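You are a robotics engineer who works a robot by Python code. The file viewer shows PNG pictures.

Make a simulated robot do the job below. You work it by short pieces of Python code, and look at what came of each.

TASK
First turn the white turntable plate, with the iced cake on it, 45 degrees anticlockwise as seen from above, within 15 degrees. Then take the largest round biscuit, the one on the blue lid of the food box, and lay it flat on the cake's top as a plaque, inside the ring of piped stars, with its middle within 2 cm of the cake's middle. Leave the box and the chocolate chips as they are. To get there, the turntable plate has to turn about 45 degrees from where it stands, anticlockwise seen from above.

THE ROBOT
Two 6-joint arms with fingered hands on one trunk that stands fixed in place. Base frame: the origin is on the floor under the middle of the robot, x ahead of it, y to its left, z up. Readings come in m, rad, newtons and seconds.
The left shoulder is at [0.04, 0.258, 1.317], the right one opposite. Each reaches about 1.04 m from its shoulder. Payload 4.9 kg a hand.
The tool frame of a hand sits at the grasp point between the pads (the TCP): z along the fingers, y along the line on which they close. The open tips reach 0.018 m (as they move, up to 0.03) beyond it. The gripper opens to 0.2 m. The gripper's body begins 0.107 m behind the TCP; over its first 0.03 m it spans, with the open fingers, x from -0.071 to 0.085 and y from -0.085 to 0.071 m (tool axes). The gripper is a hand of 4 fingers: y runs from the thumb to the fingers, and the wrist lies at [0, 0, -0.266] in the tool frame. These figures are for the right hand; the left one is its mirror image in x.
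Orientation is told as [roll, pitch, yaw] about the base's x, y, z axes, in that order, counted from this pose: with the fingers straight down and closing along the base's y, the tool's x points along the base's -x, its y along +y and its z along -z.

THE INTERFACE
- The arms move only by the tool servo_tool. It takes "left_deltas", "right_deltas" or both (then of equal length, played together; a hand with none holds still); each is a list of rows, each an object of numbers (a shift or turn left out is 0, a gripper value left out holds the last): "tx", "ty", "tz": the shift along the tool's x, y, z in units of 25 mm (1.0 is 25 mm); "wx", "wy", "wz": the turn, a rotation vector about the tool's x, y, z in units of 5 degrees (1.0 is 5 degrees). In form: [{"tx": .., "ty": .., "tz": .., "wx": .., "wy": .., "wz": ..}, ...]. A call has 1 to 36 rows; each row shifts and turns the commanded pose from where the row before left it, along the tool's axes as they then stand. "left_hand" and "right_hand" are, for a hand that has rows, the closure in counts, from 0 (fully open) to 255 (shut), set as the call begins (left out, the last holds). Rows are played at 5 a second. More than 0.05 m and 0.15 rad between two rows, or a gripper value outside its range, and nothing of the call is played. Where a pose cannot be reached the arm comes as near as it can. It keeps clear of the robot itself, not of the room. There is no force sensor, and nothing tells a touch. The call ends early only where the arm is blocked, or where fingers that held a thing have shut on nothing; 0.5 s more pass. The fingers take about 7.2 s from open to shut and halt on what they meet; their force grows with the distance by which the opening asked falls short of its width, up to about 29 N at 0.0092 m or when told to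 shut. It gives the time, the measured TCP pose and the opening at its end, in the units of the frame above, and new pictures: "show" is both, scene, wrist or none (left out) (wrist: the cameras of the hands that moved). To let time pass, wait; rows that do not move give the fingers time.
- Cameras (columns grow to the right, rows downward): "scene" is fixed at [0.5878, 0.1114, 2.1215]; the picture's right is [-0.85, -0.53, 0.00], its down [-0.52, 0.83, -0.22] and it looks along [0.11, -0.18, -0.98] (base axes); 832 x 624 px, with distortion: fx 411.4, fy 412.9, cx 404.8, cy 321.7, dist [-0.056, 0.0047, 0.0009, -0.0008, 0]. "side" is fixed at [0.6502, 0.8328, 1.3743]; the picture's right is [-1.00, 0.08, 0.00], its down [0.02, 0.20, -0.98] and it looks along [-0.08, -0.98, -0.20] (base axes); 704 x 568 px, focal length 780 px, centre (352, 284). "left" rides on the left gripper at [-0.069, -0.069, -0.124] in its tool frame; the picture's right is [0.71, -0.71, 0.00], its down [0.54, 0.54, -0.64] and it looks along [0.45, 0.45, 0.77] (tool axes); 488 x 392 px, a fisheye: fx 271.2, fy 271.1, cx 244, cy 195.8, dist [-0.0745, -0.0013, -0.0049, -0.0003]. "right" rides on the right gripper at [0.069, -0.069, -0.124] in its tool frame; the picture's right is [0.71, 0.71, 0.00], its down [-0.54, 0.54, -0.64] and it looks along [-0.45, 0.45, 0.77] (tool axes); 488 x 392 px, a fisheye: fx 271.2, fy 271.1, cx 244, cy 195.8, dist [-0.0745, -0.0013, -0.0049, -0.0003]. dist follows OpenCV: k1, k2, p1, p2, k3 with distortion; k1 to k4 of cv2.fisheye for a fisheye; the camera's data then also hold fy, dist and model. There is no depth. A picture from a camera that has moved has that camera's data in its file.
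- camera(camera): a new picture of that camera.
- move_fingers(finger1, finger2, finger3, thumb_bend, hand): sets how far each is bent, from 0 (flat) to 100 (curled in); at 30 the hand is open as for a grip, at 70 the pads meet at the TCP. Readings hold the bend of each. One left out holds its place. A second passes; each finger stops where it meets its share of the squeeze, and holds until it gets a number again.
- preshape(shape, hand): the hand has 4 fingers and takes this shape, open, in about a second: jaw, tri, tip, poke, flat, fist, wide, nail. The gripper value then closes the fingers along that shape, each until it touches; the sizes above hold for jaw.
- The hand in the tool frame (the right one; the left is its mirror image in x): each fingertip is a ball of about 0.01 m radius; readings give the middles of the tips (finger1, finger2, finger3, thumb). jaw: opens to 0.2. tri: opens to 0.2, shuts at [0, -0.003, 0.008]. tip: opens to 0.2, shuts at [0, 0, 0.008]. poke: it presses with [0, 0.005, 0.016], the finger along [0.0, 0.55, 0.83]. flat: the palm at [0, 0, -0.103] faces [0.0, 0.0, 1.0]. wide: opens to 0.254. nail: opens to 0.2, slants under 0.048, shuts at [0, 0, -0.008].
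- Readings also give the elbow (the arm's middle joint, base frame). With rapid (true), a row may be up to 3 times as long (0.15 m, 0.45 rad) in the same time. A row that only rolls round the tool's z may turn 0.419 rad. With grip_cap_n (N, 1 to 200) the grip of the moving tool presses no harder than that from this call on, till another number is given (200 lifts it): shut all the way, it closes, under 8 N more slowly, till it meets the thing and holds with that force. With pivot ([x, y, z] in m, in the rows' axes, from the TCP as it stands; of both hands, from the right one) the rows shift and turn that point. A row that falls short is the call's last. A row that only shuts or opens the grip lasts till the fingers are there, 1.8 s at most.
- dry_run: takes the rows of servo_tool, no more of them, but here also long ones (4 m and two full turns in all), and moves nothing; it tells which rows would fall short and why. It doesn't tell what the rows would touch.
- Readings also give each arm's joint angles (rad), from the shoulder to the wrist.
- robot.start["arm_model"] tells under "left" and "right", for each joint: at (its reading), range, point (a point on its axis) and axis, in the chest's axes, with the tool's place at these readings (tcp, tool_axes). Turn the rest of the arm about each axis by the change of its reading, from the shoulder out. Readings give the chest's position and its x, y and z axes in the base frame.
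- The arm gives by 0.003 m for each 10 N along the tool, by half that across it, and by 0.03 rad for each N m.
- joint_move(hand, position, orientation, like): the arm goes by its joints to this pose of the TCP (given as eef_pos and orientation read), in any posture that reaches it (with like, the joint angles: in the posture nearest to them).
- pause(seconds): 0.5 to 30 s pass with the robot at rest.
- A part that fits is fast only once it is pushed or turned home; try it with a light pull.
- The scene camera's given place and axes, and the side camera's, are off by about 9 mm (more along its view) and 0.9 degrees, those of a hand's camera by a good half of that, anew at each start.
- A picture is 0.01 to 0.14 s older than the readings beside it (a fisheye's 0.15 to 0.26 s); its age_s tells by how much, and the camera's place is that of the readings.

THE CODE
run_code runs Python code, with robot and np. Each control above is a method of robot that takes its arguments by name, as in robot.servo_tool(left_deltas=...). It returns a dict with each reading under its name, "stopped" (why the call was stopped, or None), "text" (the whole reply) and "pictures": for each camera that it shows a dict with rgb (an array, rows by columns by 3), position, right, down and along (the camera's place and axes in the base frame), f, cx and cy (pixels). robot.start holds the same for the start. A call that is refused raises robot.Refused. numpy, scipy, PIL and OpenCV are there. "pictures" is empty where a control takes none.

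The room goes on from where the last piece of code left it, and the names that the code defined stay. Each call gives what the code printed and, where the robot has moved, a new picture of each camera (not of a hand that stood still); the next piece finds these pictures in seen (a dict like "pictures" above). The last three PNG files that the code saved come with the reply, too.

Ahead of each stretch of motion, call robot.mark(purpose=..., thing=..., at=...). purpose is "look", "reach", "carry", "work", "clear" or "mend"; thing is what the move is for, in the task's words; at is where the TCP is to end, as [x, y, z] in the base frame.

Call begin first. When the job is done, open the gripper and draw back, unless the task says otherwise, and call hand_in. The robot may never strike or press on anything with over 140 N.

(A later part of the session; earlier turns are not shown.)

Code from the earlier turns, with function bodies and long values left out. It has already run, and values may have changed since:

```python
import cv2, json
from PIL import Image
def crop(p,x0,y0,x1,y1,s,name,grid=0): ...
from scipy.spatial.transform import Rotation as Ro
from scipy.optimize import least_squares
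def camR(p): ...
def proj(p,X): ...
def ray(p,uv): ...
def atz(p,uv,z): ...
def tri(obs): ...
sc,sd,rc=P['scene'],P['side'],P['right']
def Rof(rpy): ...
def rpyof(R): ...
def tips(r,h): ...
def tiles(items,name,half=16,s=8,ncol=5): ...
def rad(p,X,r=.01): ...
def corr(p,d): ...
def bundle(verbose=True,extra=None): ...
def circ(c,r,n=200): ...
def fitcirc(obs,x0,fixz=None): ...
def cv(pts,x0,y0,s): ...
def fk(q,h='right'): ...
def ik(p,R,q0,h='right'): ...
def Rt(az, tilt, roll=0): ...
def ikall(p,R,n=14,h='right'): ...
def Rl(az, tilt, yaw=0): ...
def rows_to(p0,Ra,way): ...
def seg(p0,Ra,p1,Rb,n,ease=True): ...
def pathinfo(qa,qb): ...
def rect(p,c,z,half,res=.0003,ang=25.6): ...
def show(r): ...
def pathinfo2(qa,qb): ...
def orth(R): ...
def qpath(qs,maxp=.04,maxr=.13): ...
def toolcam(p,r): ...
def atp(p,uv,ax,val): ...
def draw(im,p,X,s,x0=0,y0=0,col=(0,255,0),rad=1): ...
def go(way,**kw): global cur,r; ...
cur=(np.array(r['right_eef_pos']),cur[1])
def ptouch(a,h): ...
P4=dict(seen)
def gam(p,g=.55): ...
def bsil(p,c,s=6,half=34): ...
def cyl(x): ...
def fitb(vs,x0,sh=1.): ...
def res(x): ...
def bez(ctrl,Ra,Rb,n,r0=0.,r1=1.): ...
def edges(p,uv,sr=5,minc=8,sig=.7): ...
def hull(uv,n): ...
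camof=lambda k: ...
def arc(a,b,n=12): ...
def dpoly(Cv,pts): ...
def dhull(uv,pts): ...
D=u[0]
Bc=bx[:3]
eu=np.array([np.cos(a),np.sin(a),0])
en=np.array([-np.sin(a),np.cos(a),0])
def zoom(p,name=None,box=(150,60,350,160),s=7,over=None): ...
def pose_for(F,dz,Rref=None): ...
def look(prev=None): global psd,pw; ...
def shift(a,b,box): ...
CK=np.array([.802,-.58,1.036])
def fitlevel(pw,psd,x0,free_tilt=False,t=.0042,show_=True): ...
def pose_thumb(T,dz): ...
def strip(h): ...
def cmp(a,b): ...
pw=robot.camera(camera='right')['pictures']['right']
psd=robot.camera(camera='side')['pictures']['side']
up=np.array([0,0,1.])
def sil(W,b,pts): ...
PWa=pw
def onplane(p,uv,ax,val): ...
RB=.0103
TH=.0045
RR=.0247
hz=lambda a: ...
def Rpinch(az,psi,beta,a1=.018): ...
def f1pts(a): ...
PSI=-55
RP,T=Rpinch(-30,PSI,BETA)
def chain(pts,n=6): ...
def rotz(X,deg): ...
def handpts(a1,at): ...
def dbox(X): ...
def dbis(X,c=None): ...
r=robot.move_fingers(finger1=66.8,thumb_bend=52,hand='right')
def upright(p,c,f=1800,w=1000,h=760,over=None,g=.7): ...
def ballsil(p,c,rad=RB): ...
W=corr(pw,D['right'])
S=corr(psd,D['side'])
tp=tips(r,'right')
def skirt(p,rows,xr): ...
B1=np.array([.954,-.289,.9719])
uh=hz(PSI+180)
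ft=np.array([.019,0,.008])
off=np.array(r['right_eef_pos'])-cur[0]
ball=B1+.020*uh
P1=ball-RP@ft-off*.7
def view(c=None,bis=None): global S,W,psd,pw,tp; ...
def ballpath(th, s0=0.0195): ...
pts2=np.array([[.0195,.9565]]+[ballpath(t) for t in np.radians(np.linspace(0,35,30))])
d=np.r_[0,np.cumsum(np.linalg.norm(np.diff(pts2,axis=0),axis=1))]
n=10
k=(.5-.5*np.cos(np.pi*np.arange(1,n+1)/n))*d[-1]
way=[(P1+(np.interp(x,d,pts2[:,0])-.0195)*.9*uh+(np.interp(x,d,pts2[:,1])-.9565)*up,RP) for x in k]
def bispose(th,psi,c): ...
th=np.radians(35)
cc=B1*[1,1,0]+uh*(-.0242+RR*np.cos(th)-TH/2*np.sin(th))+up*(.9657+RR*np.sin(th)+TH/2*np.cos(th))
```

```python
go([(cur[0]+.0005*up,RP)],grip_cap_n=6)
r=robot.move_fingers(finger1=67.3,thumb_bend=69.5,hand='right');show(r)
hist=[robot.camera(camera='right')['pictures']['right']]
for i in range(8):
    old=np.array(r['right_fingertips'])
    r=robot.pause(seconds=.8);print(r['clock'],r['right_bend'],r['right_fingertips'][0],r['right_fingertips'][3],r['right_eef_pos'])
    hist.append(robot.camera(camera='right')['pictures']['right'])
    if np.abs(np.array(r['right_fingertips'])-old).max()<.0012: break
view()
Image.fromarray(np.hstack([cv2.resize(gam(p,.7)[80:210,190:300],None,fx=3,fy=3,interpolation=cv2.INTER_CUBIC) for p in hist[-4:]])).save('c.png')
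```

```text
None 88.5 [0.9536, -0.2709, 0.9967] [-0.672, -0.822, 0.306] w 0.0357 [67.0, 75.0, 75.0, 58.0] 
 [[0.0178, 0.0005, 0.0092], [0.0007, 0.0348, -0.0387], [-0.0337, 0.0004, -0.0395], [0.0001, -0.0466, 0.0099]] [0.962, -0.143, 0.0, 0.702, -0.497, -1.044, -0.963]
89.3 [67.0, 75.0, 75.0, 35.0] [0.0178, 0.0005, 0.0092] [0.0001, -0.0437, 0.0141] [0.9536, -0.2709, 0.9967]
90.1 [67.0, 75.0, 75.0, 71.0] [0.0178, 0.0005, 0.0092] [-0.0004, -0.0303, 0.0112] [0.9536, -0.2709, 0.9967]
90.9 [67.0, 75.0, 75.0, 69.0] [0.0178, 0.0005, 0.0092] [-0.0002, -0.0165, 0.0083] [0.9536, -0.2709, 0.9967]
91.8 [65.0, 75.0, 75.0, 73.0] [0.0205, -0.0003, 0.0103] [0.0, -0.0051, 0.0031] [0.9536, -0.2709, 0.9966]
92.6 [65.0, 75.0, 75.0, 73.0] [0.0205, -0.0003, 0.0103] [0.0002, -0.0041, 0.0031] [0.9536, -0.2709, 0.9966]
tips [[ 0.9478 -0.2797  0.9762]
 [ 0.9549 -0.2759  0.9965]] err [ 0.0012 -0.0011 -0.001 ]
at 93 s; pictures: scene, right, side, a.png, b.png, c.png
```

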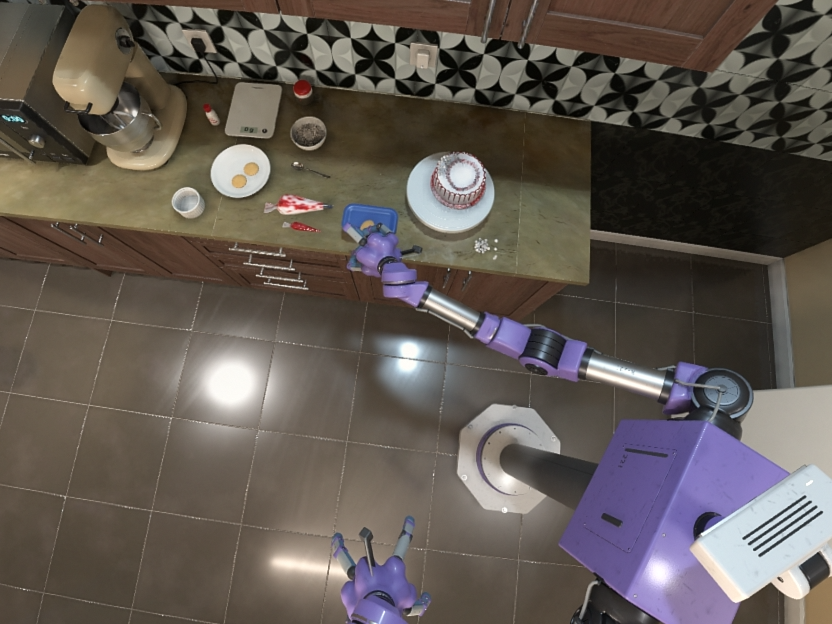

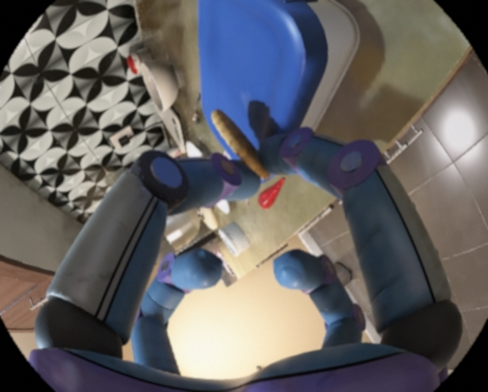

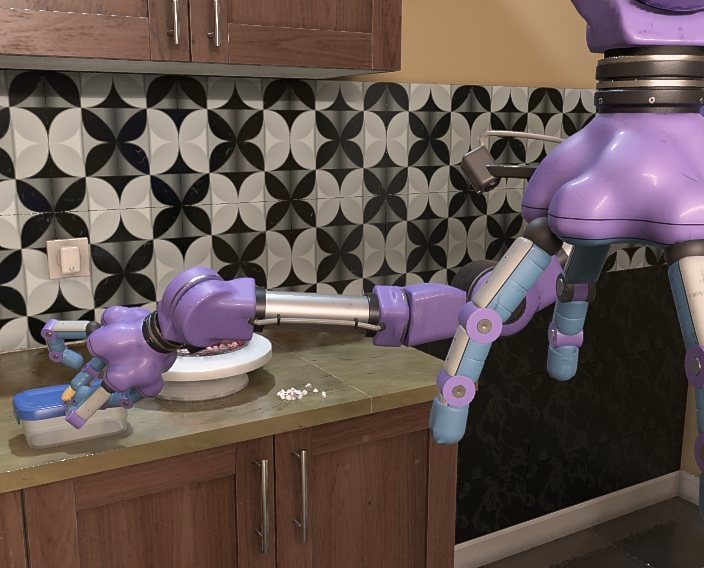

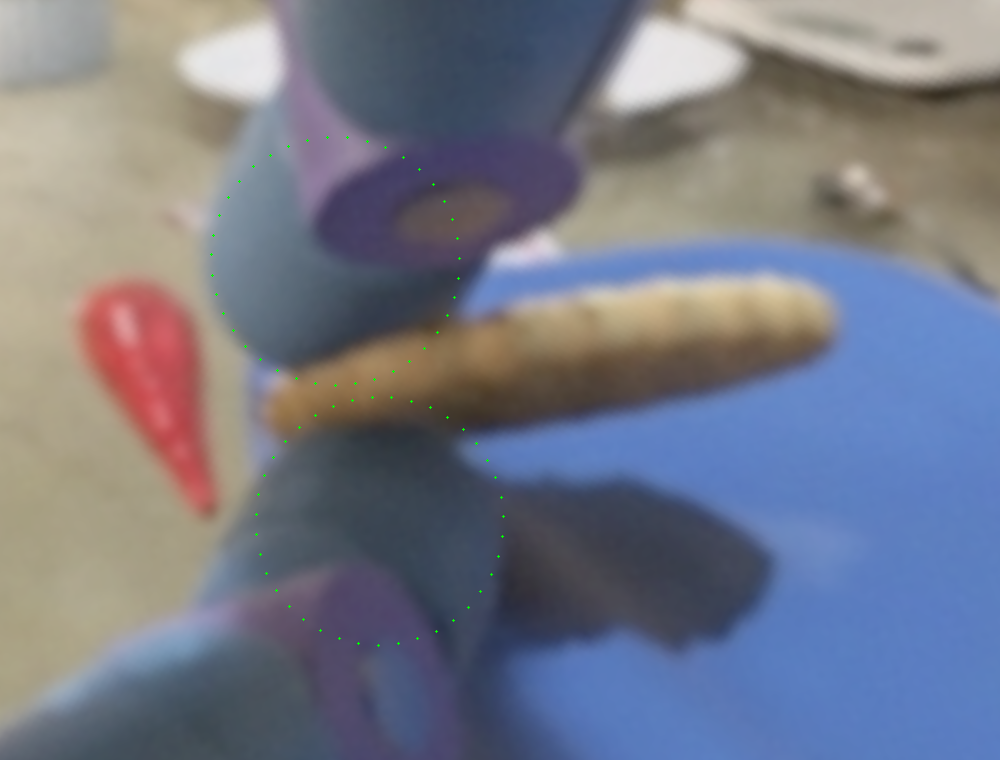

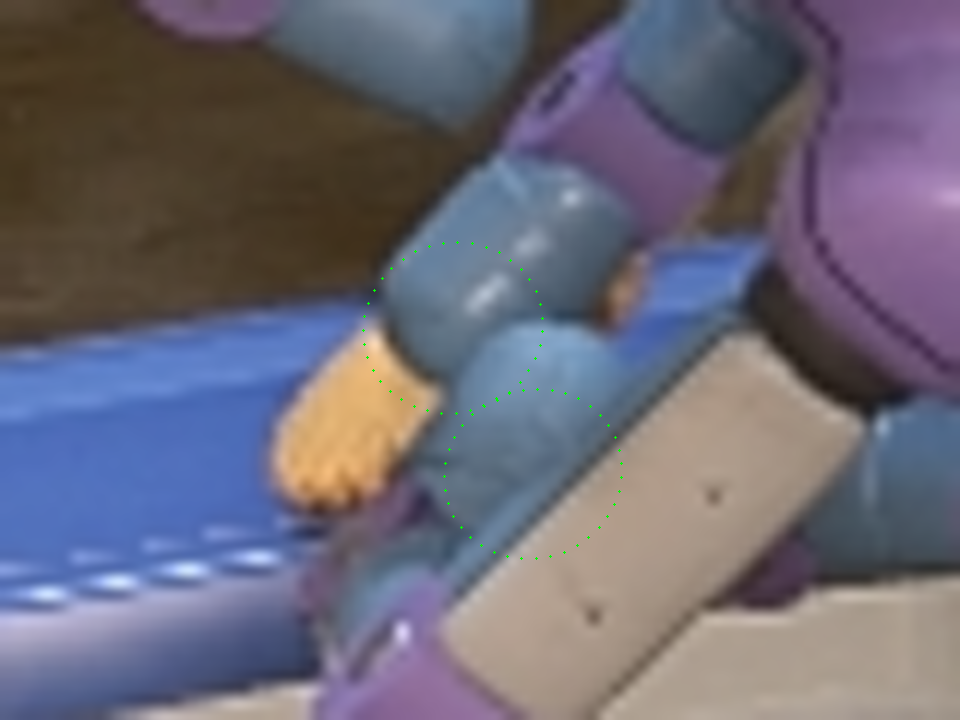

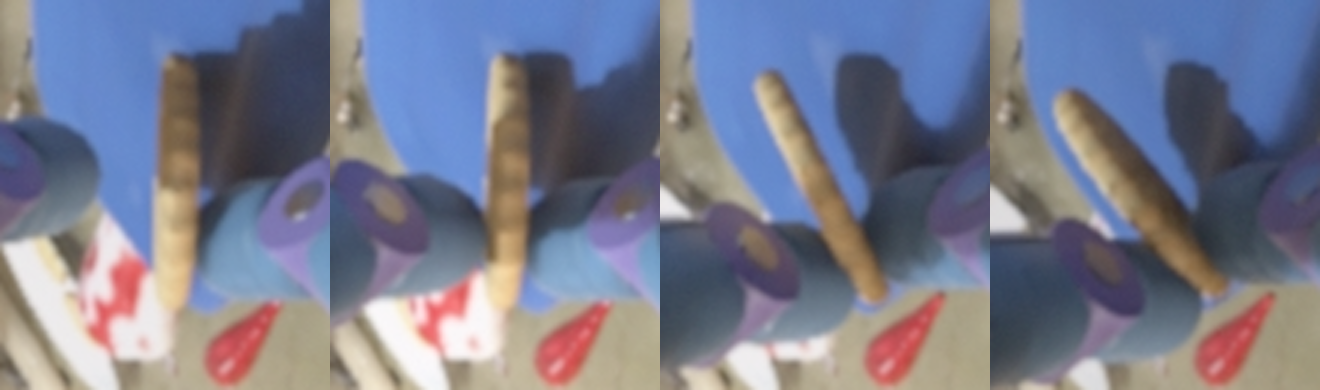

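```python
pa=pw;pb=robot.camera(camera='right');print(pb['clock'],pb.get('right_fingertips'));pb=pb['pictures']['right']
def film(h,name='c.png',box=(190,80,300,210),s=4):
    x0,y0,x1,y1=box
    Image.fromarray(np.hstack([cv2.resize(gam(p,.6)[y0:y1,x0:x1],None,fx=s,fy=s,interpolation=cv2.INTER_CUBIC) for p in h])).save(name)
film([hist[-1],pa,pb])
print(shift(hist[-1],pb,(205,105,245,150)),shift(pa,pb,(205,105,245,150)))
crop(gam(pb,.6),195,95,295,210,10,'a.png',10)
psd=robot.camera(camera='side')['pictures']['side'];crop(psd,45,360,125,425,14,'b.png',10)
```

```text
Traceback (most recent call last):
  File "code77", line 2, in <module>
    pa=pw;pb=robot.camera(camera='right');print(pb['clock'],pb.get('right_fingertips'));pb=pb['pictures']['right']
                                                ~~^^^^^^^^^
KeyError: 'clock'
at 93 s; pictures: none, as the robot has not moved
```

```python
pa=pw;pb=robot.camera(camera='right');print(pb['text'][:400]);pb=pb['pictures']['right']
def film(h,name='c.png',box=(190,80,300,210),s=4):
    x0,y0,x1,y1=box
    Image.fromarray(np.hstack([cv2.resize(gam(p,.6)[y0:y1,x0:x1],None,fx=s,fy=s,interpolation=cv2.INTER_CUBIC) for p in h])).save(name)
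film([hist[-1],pa,pb])
print(shift(hist[-1],pb,(205,105,245,150)),shift(pa,pb,(205,105,245,150)))
crop(gam(pb,.6),195,95,295,210,10,'a.png',10)
psd=robot.camera(camera='side')['pictures']['side'];crop(psd,45,360,125,425,14,'b.png',10)
```

```text
taken
(1.0, array([0., 0.], dtype=float32)) (1.0, array([-0.01, -0.01], dtype=float32))
at 93 s; pictures: c.png, a.png, b.png
```

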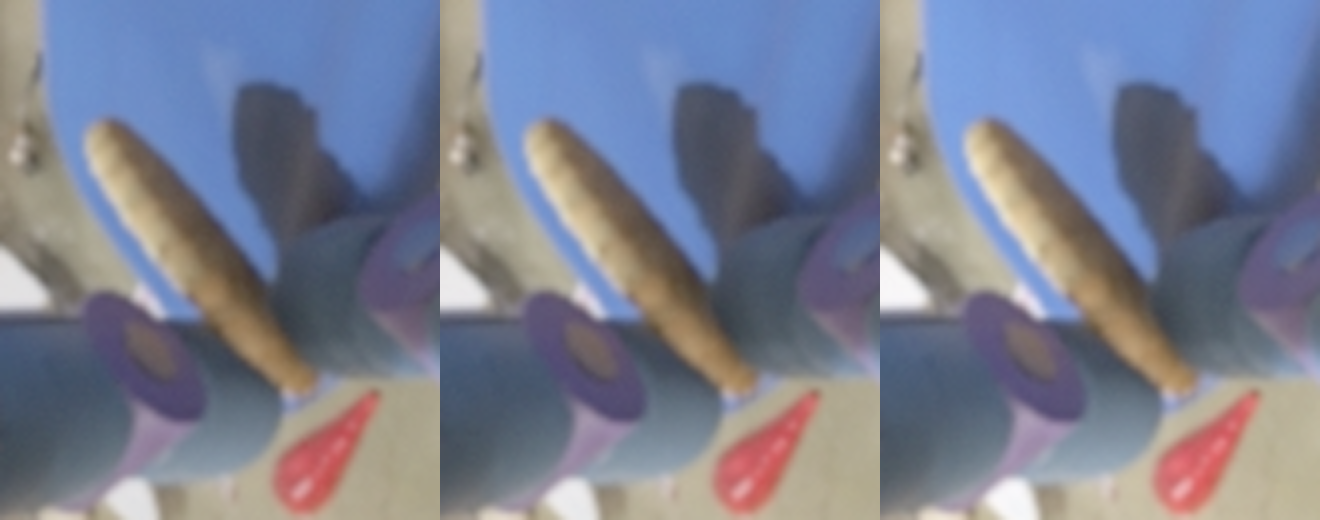

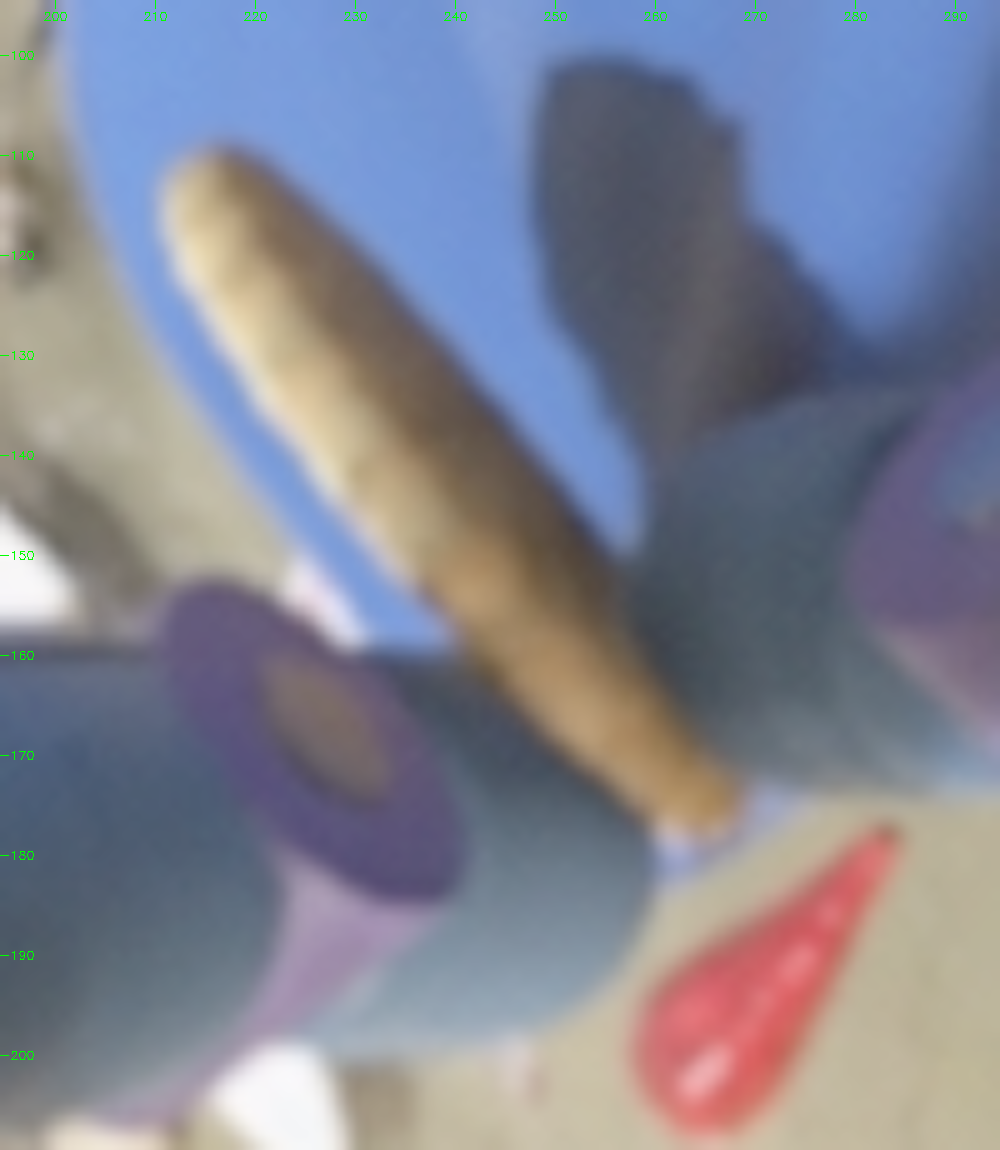

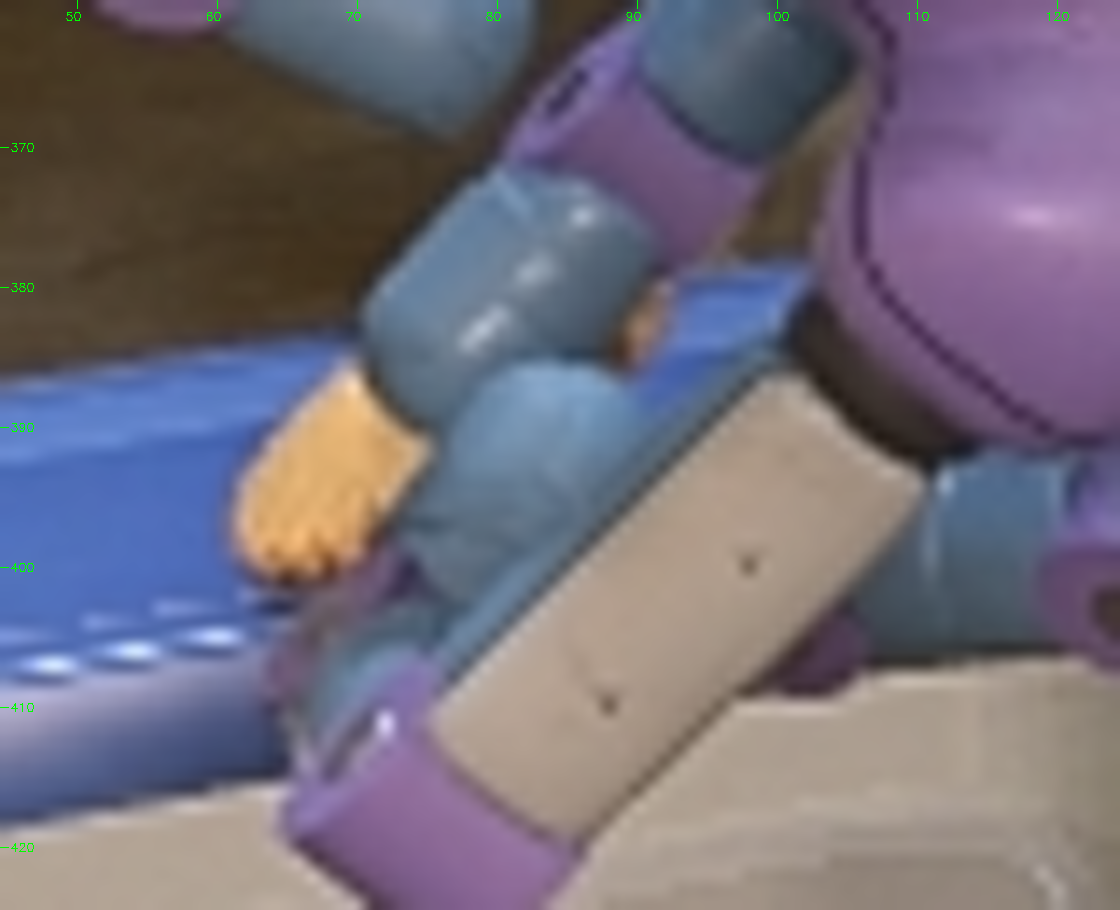

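```python
W=corr(pb,D['right']);S=corr(psd,D['side'])
pwz=(np.array([(160,205),(175,165),(220,146),(260,160),(310,205),(380,270),(450,345),(520,425),(580,500),(615,555),(745,800),(735,828),(700,842),(165,240),(200,320),(255,405),(320,490),(385,570),(445,630)])+.5)/10-.5+[195,95]
psz=(np.array([(232,505),(240,555),(285,585),(335,575),(375,535),(255,460),(300,410),(350,365),(668,285),(675,310),(655,365)])+.5)/14-.5+[45,360]
def fitb(obs,x0,R_=.0250,t_=.0042):
    f=lambda x:np.concatenate([w*sil(p,np.r_[x,R_,t_],q) for p,q,w in obs])
    o=least_squares(f,np.array(x0),x_scale=[.001,.001,.001,.02,.02],jac=lambda x:np.array([(f(x+d)-f(x-d))/2/d.sum() for d in np.diag([1e-4,1e-4,1e-4,2e-3,2e-3])]).T,loss='soft_l1',f_scale=.7)
    return np.r_[o.x,R_,t_],np.std(o.fun)
bh,e=fitb([(W,pwz,1),(S,psz,1)],bispose(30,25,[.956,-.295,.988])[:5])
nb=Ro.from_rotvec([bh[3],bh[4],0]).apply(up)
print(bh.round(4),e,nb,np.degrees(np.arccos(nb[2])),np.degrees(np.arctan2(nb[1],nb[0])))
Pm=np.array(r['right_eef_pos']);Rm=Rof(r['right_orientation'])
for t in tp[[0,3]]:
    d=t-bh[:3];print('normal dist',d@nb,'radial',np.linalg.norm(d-(d@nb)*nb))
bt=Rm.T@(bh[:3]-Pm);nt=Rm.T@nb;print('tool',bt,nt)
Image.fromarray(upright(pb,bh[:3],over=[cyl(bh),ballsil(W,tp[0]),ballsil(W,tp[3])])).save('a.png')
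o9=cv2.resize(psd['rgb'][360:425,45:125],None,fx=14,fy=14,interpolation=cv2.INTER_CUBIC);draw(o9,S,cyl(bh),14,45,360);Image.fromarray(o9).save('b.png')
print('lowest',cyl(bh)[:,2].min())
```

```text
[ 0.9596 -0.2938  0.9854 -0.1824  0.4854  0.025   0.0042] 0.5981268912475001 [0.46397766 0.17430301 0.86852933] 29.71181521322777 20.589750215126656
normal dist -0.011004752363360156 radial 0.01735164233724419
normal dist 0.010622802689640568 radial 0.018800801126536128
tool [ 0.00899371 -0.01430496  0.01997731] [-0.97290513 -0.12211013 -0.19632813]
lowest 0.9712022392424391
at 93 s; pictures: a.png, b.png
```

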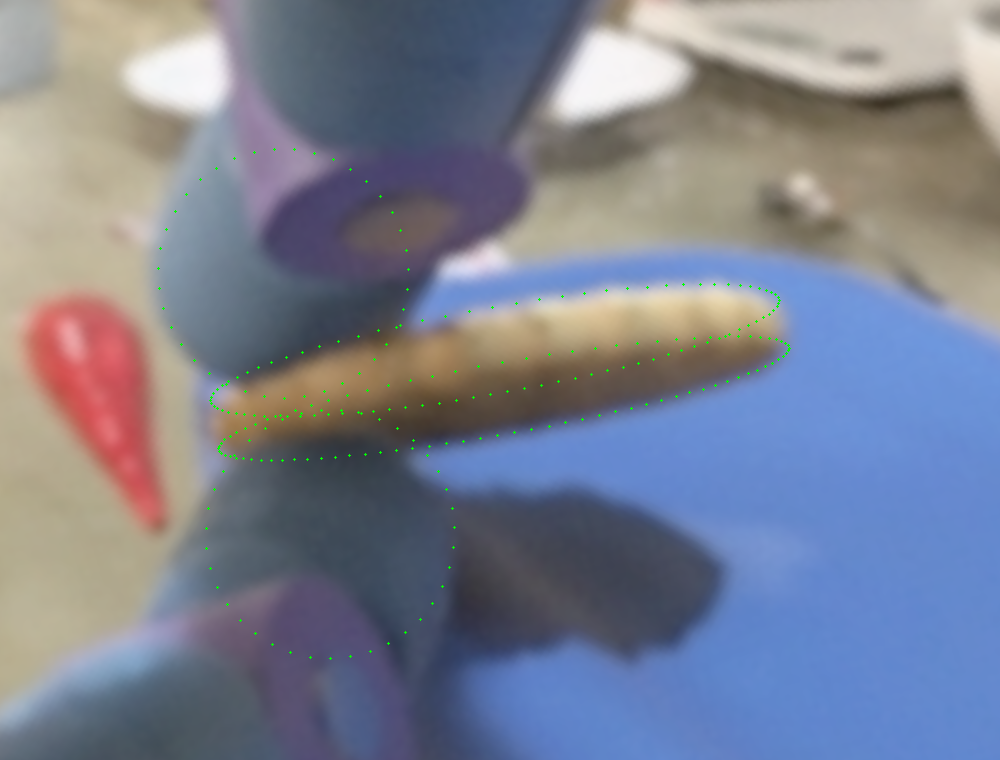

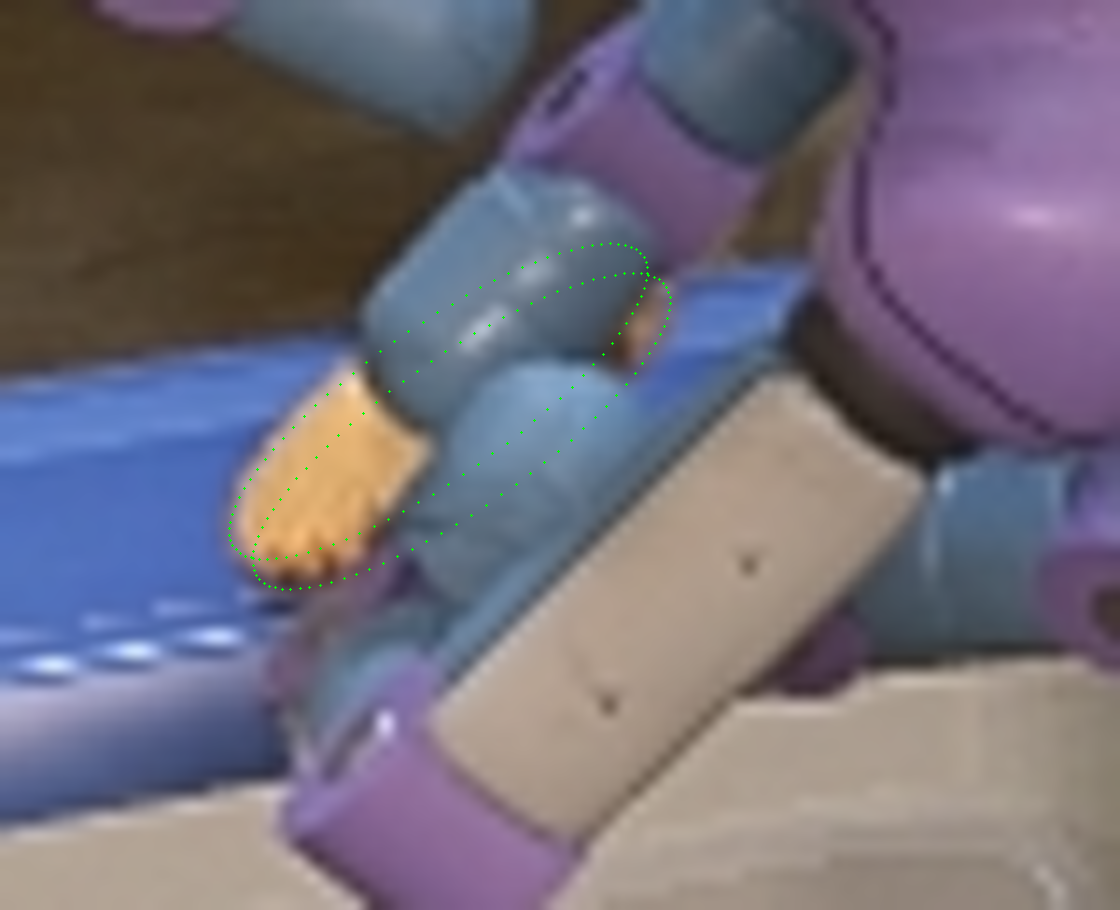

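```python
psc=robot.camera(camera='scene')['pictures']['scene'];SC=corr(psc,D['scene'])
im=rect(SC,CK,1.040,.11,.00022);Image.fromarray(im).save('a.png')
print(type(P4),P4.keys() if isinstance(P4,dict) else len(P4))
S4=corr(P4['side'],D['side'])
o9=cv2.resize(P4['side']['rgb'][280:360,140:260],None,fx=11,fy=11,interpolation=cv2.INTER_CUBIC);draw(o9,S4,circ(CK,.075,80),11,140,280);draw(o9,S4,circ(np.array(CK)+.01*up,.047,60),11,140,280,(0,0,255));Image.fromarray(o9).save('b.png')
```

```text
<class 'dict'> dict_keys(['scene', 'right', 'left', 'side'])
at 93 s; pictures: a.png, b.png
```

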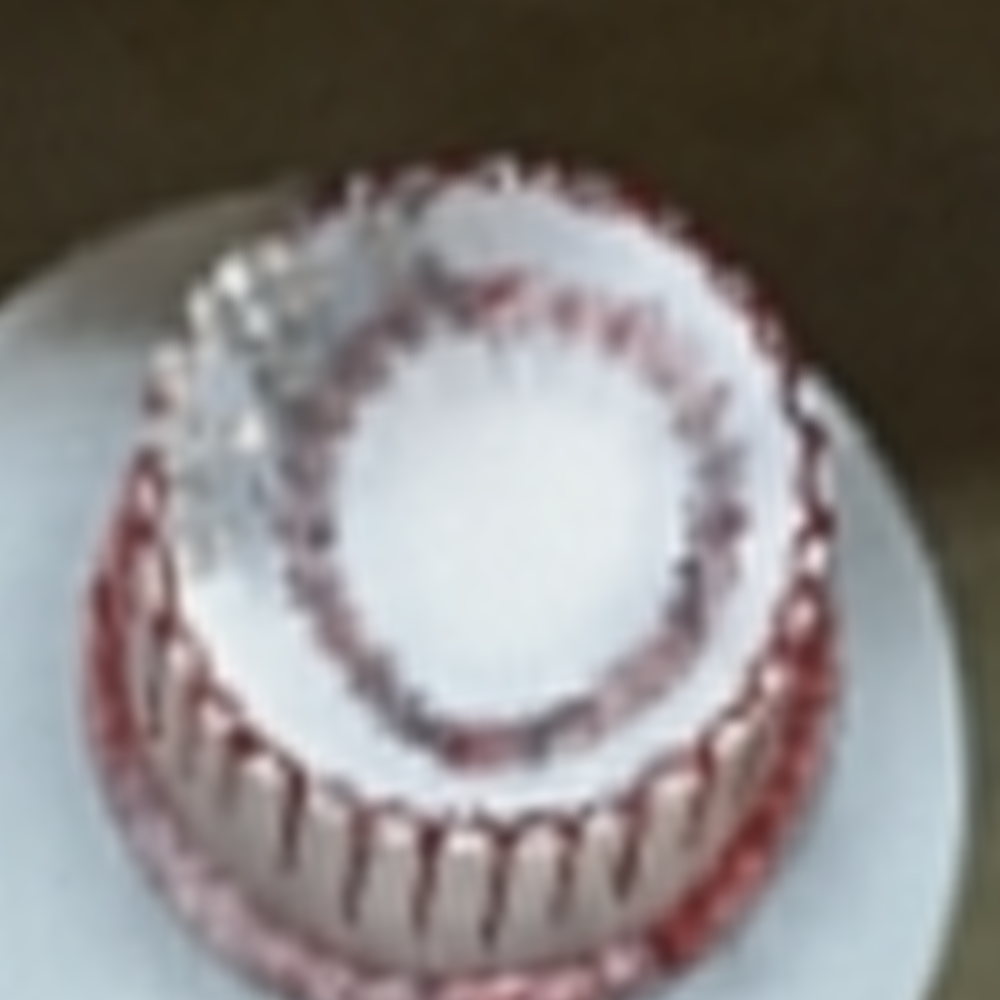

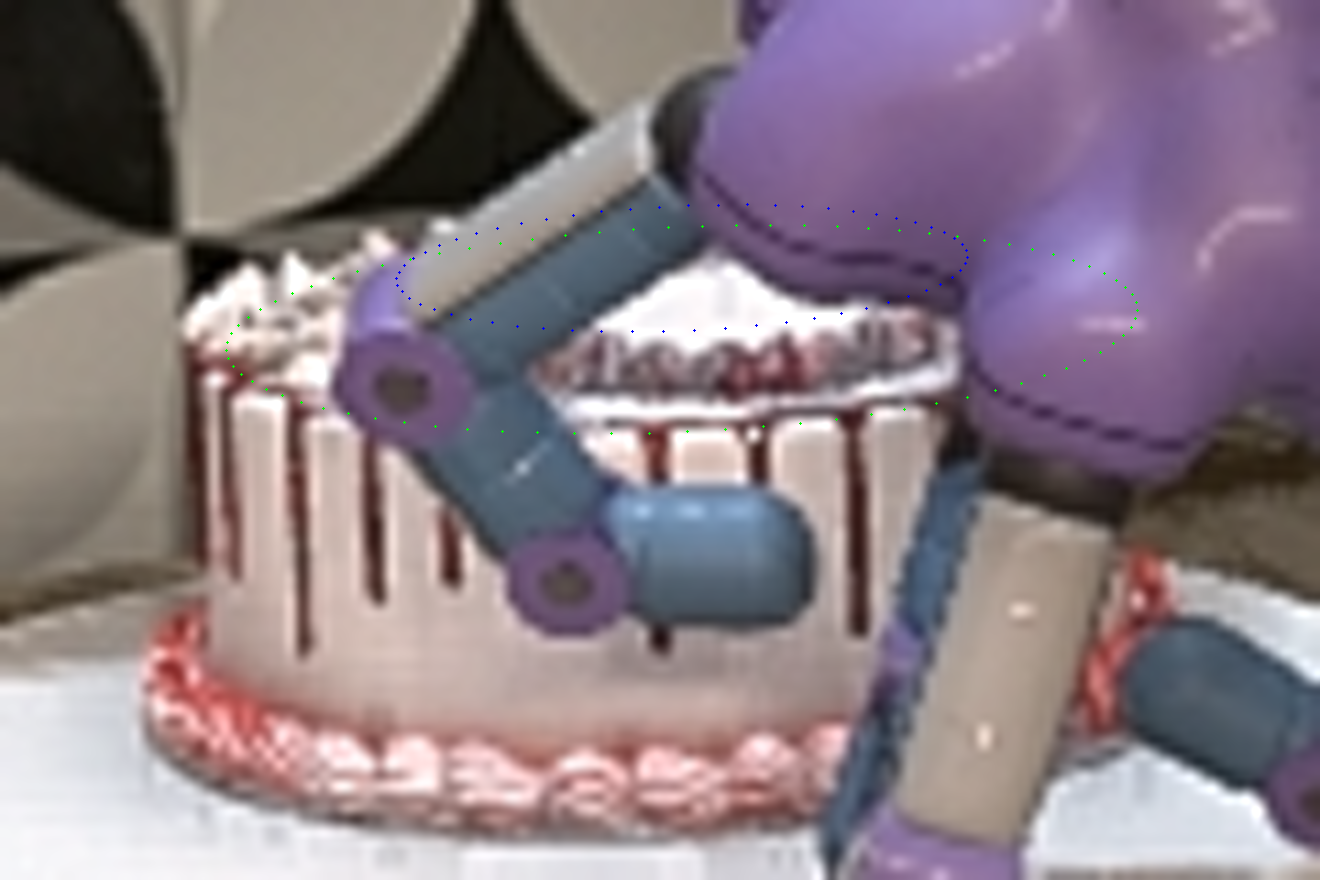

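```python
pm=(np.array(r['right_fingertips'])[0]+np.array(r['right_fingertips'])[3])/2
dt=bt-pm;dt-=nt*(dt@nt);dt/=np.linalg.norm(dt)
def Rplace(psi,beta,spin=0):
    b=np.radians(beta);m=np.sin(b)*hz(psi)+np.cos(b)*up;dn=np.cos(b)*hz(psi)-np.sin(b)*up
    dn=Ro.from_rotvec(m*np.radians(spin)).apply(dn)
    return np.c_[m,dn,np.cross(m,dn)]@np.c_[nt,dt,np.cross(nt,dt)].T
CK=np.array(CK)
def Pplace(R,psi,beta,c,h=0):
    b=np.radians(beta);m=np.sin(b)*hz(psi)+np.cos(b)*up
    cen=c+RR*hz(psi)+RR*(-np.cos(b)*hz(psi)+np.sin(b)*up)+m*.0021+h*up
    return cen-R@bt
Rq=Rplace(-55,52)
robot.mark(purpose='carry',thing='largest round biscuit',at=[float(x) for x in Pplace(Rq,-55,52,CK)])
p0=cur[0]
go(bez([p0,p0+.012*up,p0+.018*up-.012*en-.002*eu],RP,RP,7));show(r)
view();film([pb,pw]);print(shift(pb,pw,(225,125,265,175)),shift(sd,psd,(5,385,45,430)))
```

```text
None 94.1 [0.957, -0.2808, 1.0143] [-0.671, -0.821, 0.306] w 0.0075 [65.0, 75.0, 75.0, 73.0] 
 [[0.0205, -0.0003, 0.0103], [0.0007, 0.0348, -0.0387], [-0.0337, 0.0004, -0.0395], [0.0002, -0.0041, 0.0031]] [0.979, -0.127, 0.0, 0.717, -0.454, -1.065, -0.995]
tips [[ 0.9512 -0.2896  0.9939]
 [ 0.9583 -0.2858  1.0142]] err [ 0.0012  0.0007 -0.0013]
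(0.838, array([-0.17, -0.13], dtype=float32)) (0.996, array([-0.09,  0.01], dtype=float32))
at 94 s; pictures: scene, right, side, a.png, b.png, c.png
```

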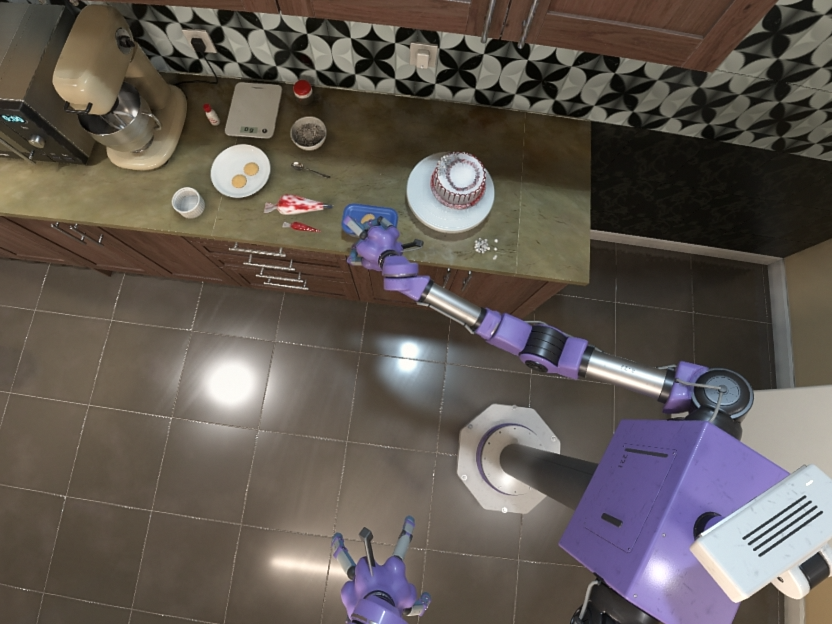

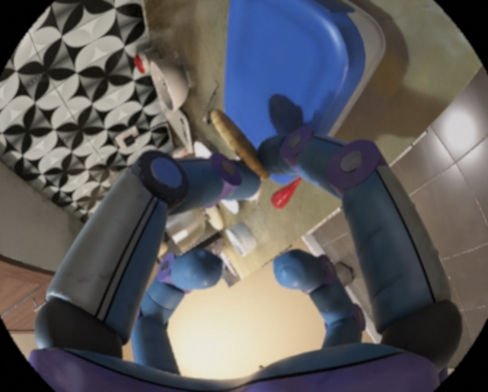

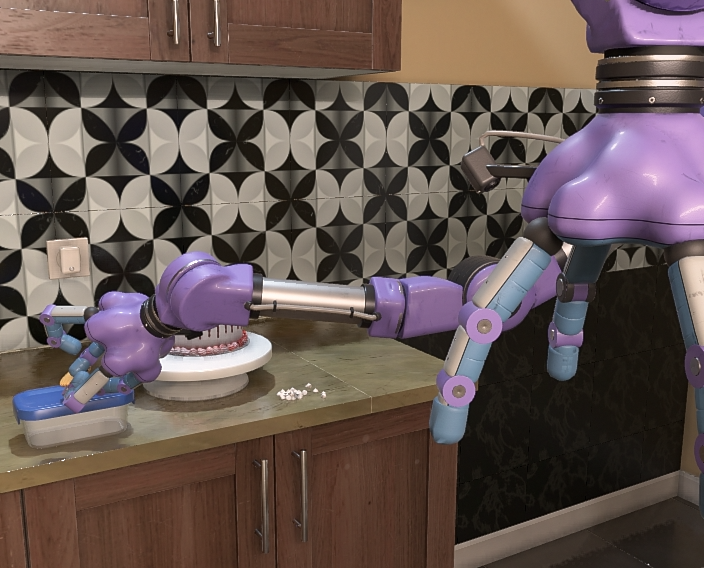

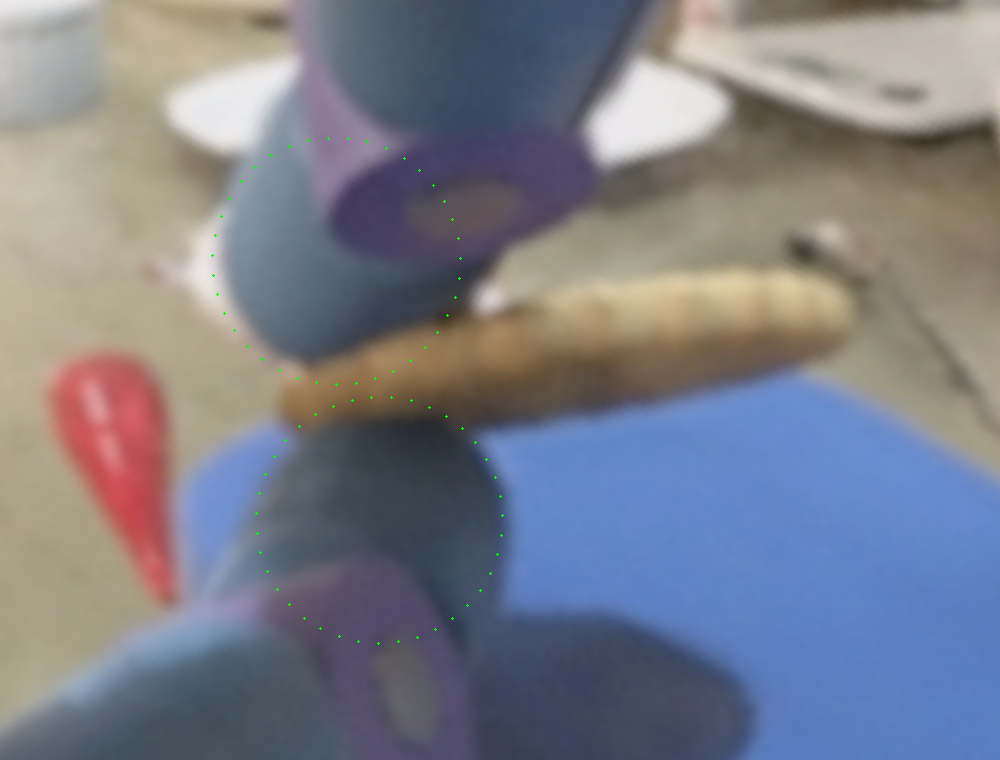

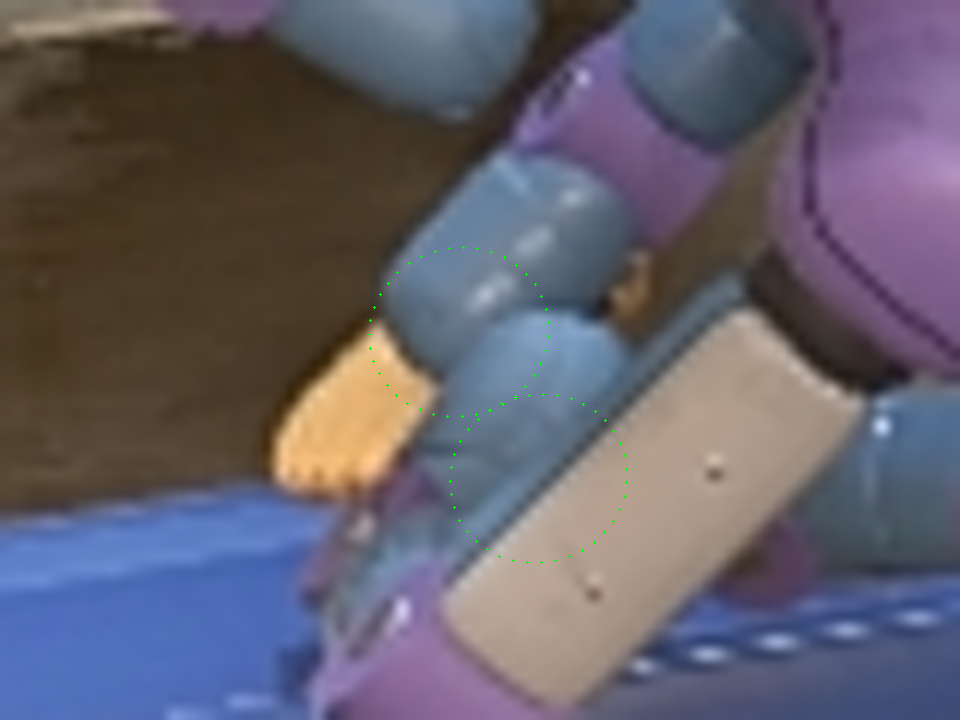

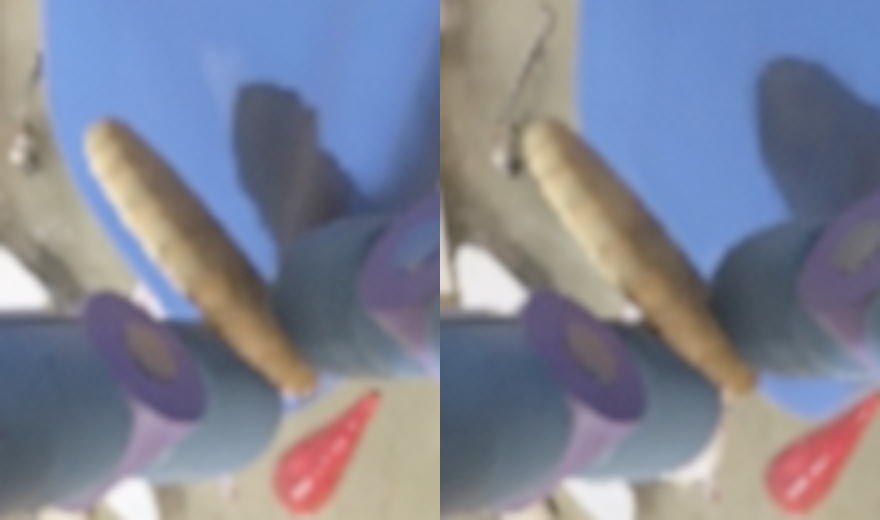

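```python
def dcake(X):
    d=X-CK;rad=np.hypot(d[:,0],d[:,1])
    top=np.hypot(np.maximum(rad-.077,0),np.maximum(d[:,2],0))
    ring=np.hypot(np.maximum(np.maximum(.047-rad,rad-.07),0),d[:,2]-.004)-.007
    return np.minimum(top,ring)
q0=np.array(r['right_joint angles'])
for psi,beta,spin in [(-55,45,0),(-55,55,0),(-55,60,0),(-70,55,0),(-40,55,0),(-55,55,15),(-55,55,-15),(-70,55,15),(-40,55,15)]:
    R=Rplace(psi,beta,spin);P=Pplace(R,psi,beta,CK);z=R[:,2];wr=P-.266*z
    q,e=ik(P,R,q0);H=handpts(.0205,.004)
    print(psi,beta,spin,'az %.0f tilt %.0f'%(np.degrees(np.arctan2(z[1],z[0])),np.degrees(np.arccos(-z[2]))),'reach %.3f'%np.linalg.norm(wr-[.04,-.258,1.317]),'rot %.0f'%np.degrees(np.linalg.norm(Ro.from_matrix(RP.T@R).as_rotvec())),q.round(2),round(e,4),{k:round(float(dcake(P+v@R.T).min()-.011),3) for k,v in H.items()},'cam',(P+R@[.069,-.069,-.124]-CK).round(3),'x',R[:,0].round(2),'elbow',fk(q)[2][3].round(2))
```

```text
-55 45 0 az 4 tilt 49 reach 0.658 rot 49 [ 0.67  0.7   0.    1.28  1.22 -1.4  -0.91] 0.0 {'f1': 0.005, 'th': 0.025, 'f2': 0.061, 'f3': 0.073, 'cam': 0.083} cam [-0.154 -0.035  0.054] x [-0.6   0.47 -0.64] elbow [ 0.24 -0.5   1.11]
-55 55 0 az 13 tilt 44 reach 0.694 rot 57 [ 0.82  0.68  0.    1.09  1.33 -1.56 -0.87] 0.0 {'f1': 0.016, 'th': 0.026, 'f2': 0.074, 'f3': 0.072, 'cam': 0.088} cam [-0.148 -0.044  0.068] x [-0.66  0.56 -0.5 ] elbow [ 0.27 -0.49  1.14]
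-55 60 0 az 18 tilt 42 reach 0.713 rot 61 [ 0.9   0.67  0.    0.97  1.37 -1.63 -0.86] 0.0 {'f1': 0.022, 'th': 0.026, 'f2': 0.08, 'f3': 0.07, 'cam': 0.09} cam [-0.144 -0.049  0.074] x [-0.68  0.59 -0.43] elbow [ 0.29 -0.49  1.16]
-70 55 0 az -2 tilt 44 reach 0.664 rot 61 [ 0.74  0.65  0.    1.25  1.1  -1.52 -0.53] 0.0 {'f1': 0.016, 'th': 0.026, 'f2': 0.074, 'f3': 0.072, 'cam': 0.088} cam [-0.154 -0.004  0.068] x [-0.49  0.71 -0.5 ] elbow [ 0.26 -0.48  1.12]
-40 55 0 az 28 tilt 44 reach 0.733 rot 57 [ 0.98  0.67  0.    0.82  1.49 -1.68 -1.2 ] 0.0 {'f1': 0.016, 'th': 0.026, 'f2': 0.074, 'f3': 0.072, 'cam': 0.088} cam [-0.132 -0.08   0.068] x [-0.78  0.37 -0.5 ] elbow [ 0.3  -0.49  1.18]
-55 55 15 az 24 tilt 56 reach 0.708 rot 64 [ 0.75  0.76  0.    1.    1.67 -1.4  -1.19] 0.0 {'f1': 0.011, 'th': 0.018, 'f2': 0.07, 'f3': 0.065, 'cam': 0.079} cam [-0.146 -0.071  0.035] x [-0.65  0.52 -0.55] elbow [ 0.25 -0.51  1.14]
-55 55 -15 az -4 tilt 33 reach 0.700 rot 54 [ 0.93  0.55  0.    1.05  1.03 -1.76 -0.65] 0.0 {'f1': 0.019, 'th': 0.028, 'f2': 0.068, 'f3': 0.076, 'cam': 0.099} cam [-0.14  -0.013  0.097] x [-0.66  0.6  -0.46] elbow [ 0.31 -0.45  1.15]
-70 55 15 az 9 tilt 56 reach 0.660 rot 64 [ 0.59  0.78  0.    1.27  1.38 -1.21 -0.83] 0.0 {'f1': 0.011, 'th': 0.018, 'f2': 0.07, 'f3': 0.065, 'cam': 0.079} cam [-0.159 -0.03   0.035] x [-0.49  0.67 -0.55] elbow [ 0.21 -0.52  1.11]
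-40 55 15 az 39 tilt 56 reach 0.763 rot 67 [ 1.1   0.69  0.    0.5   1.75 -1.69 -1.53] 0.0 {'f1': 0.011, 'th': 0.018, 'f2': 0.07, 'f3': 0.065, 'cam': 0.079} cam [-0.123 -0.106  0.035] x [-0.76  0.34 -0.55] elbow [ 0.31 -0.5   1.21]
at 94 s; pictures: none, as the robot has not moved
```

```python
PS2,BE2=-55,52
Rq=Rplace(PS2,BE2);Ph=Pplace(Rq,PS2,BE2,CK,.020)
p0=cur[0]
way=bez([p0,p0+.11*up-.02*en,Ph+.075*up+.25*(p0-Ph)*[1,1,0],Ph],RP,Rq,24,0.03,.8)
H=handpts(.0205,.004);Bt=(cyl(bh)-Pm)@Rm
cl=[]
for p,R in way:
    allp=p+np.vstack(list(H.values()))@R.T;b=p+Bt@R.T
    cl.append([np.linalg.norm(p-.266*R[:,2]-[.04,-.258,1.317]),min(dcake(allp).min(),dbox(allp).min())-.011,min(dcake(b).min(),dbox(b).min()),p[2]])
cl=np.array(cl);print(cl.round(3))
t=robot.dry_run(right_deltas=rows_to(p0,RP,way))['text'];print(t)
if t.startswith('every row') and cl[:,1].min()>.01 and cl[:,2].min()>.01 and cl[:,0].max()<.765:
    go(way);show(r);view(c=CK+.025*up);film([pb,pw])
```

```text
[[0.744 0.015 0.022 1.017]
 [0.743 0.019 0.026 1.021]
 [0.741 0.025 0.032 1.028]
 [0.738 0.033 0.04  1.037]
 [0.733 0.044 0.05  1.048]
 [0.728 0.056 0.061 1.06 ]
 [0.721 0.069 0.073 1.073]
 [0.714 0.083 0.084 1.086]
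 [0.705 0.096 0.095 1.099]
 [0.697 0.108 0.104 1.11 ]
 [0.69  0.119 0.113 1.12 ]
 [0.684 0.115 0.102 1.128]
 [0.679 0.101 0.082 1.134]
 [0.677 0.087 0.065 1.137]
 [0.676 0.073 0.052 1.137]
 [0.676 0.063 0.044 1.136]
 [0.677 0.057 0.039 1.132]
 [0.678 0.052 0.034 1.127]
 [0.679 0.048 0.031 1.121]
 [0.68  0.044 0.028 1.116]
 [0.68  0.039 0.025 1.11 ]
 [0.681 0.036 0.023 1.106]
 [0.681 0.033 0.02  1.103]
 [0.681 0.032 0.019 1.102]]
every row is in reach
right fingertips at the last pose, as now bent (base frame): [[0.8, -0.573, 1.083], [0.789, -0.561, 1.145], [0.801, -0.608, 1.148], [0.807, -0.588, 1.098]]
None 99.3 [0.805, -0.5858, 1.1008] [0.565, -0.582, -0.682] w 0.0075 [65.0, 75.0, 75.0, 73.0] 
 [[0.0211, -0.0016, 0.0098], [0.0007, 0.0348, -0.0387], [-0.0337, 0.0004, -0.0395], [0.0001, -0.0045, 0.0016]] [0.803, 0.688, 0.0, 1.148, 1.309, -1.557, -0.864]
tips [[ 0.7977 -0.5748  1.0816]
 [ 0.8047 -0.5893  1.0976]] err [ 0.0004 -0.0014 -0.0014]
at 99 s; pictures: scene, right, side, a.png, b.png, c.png
```

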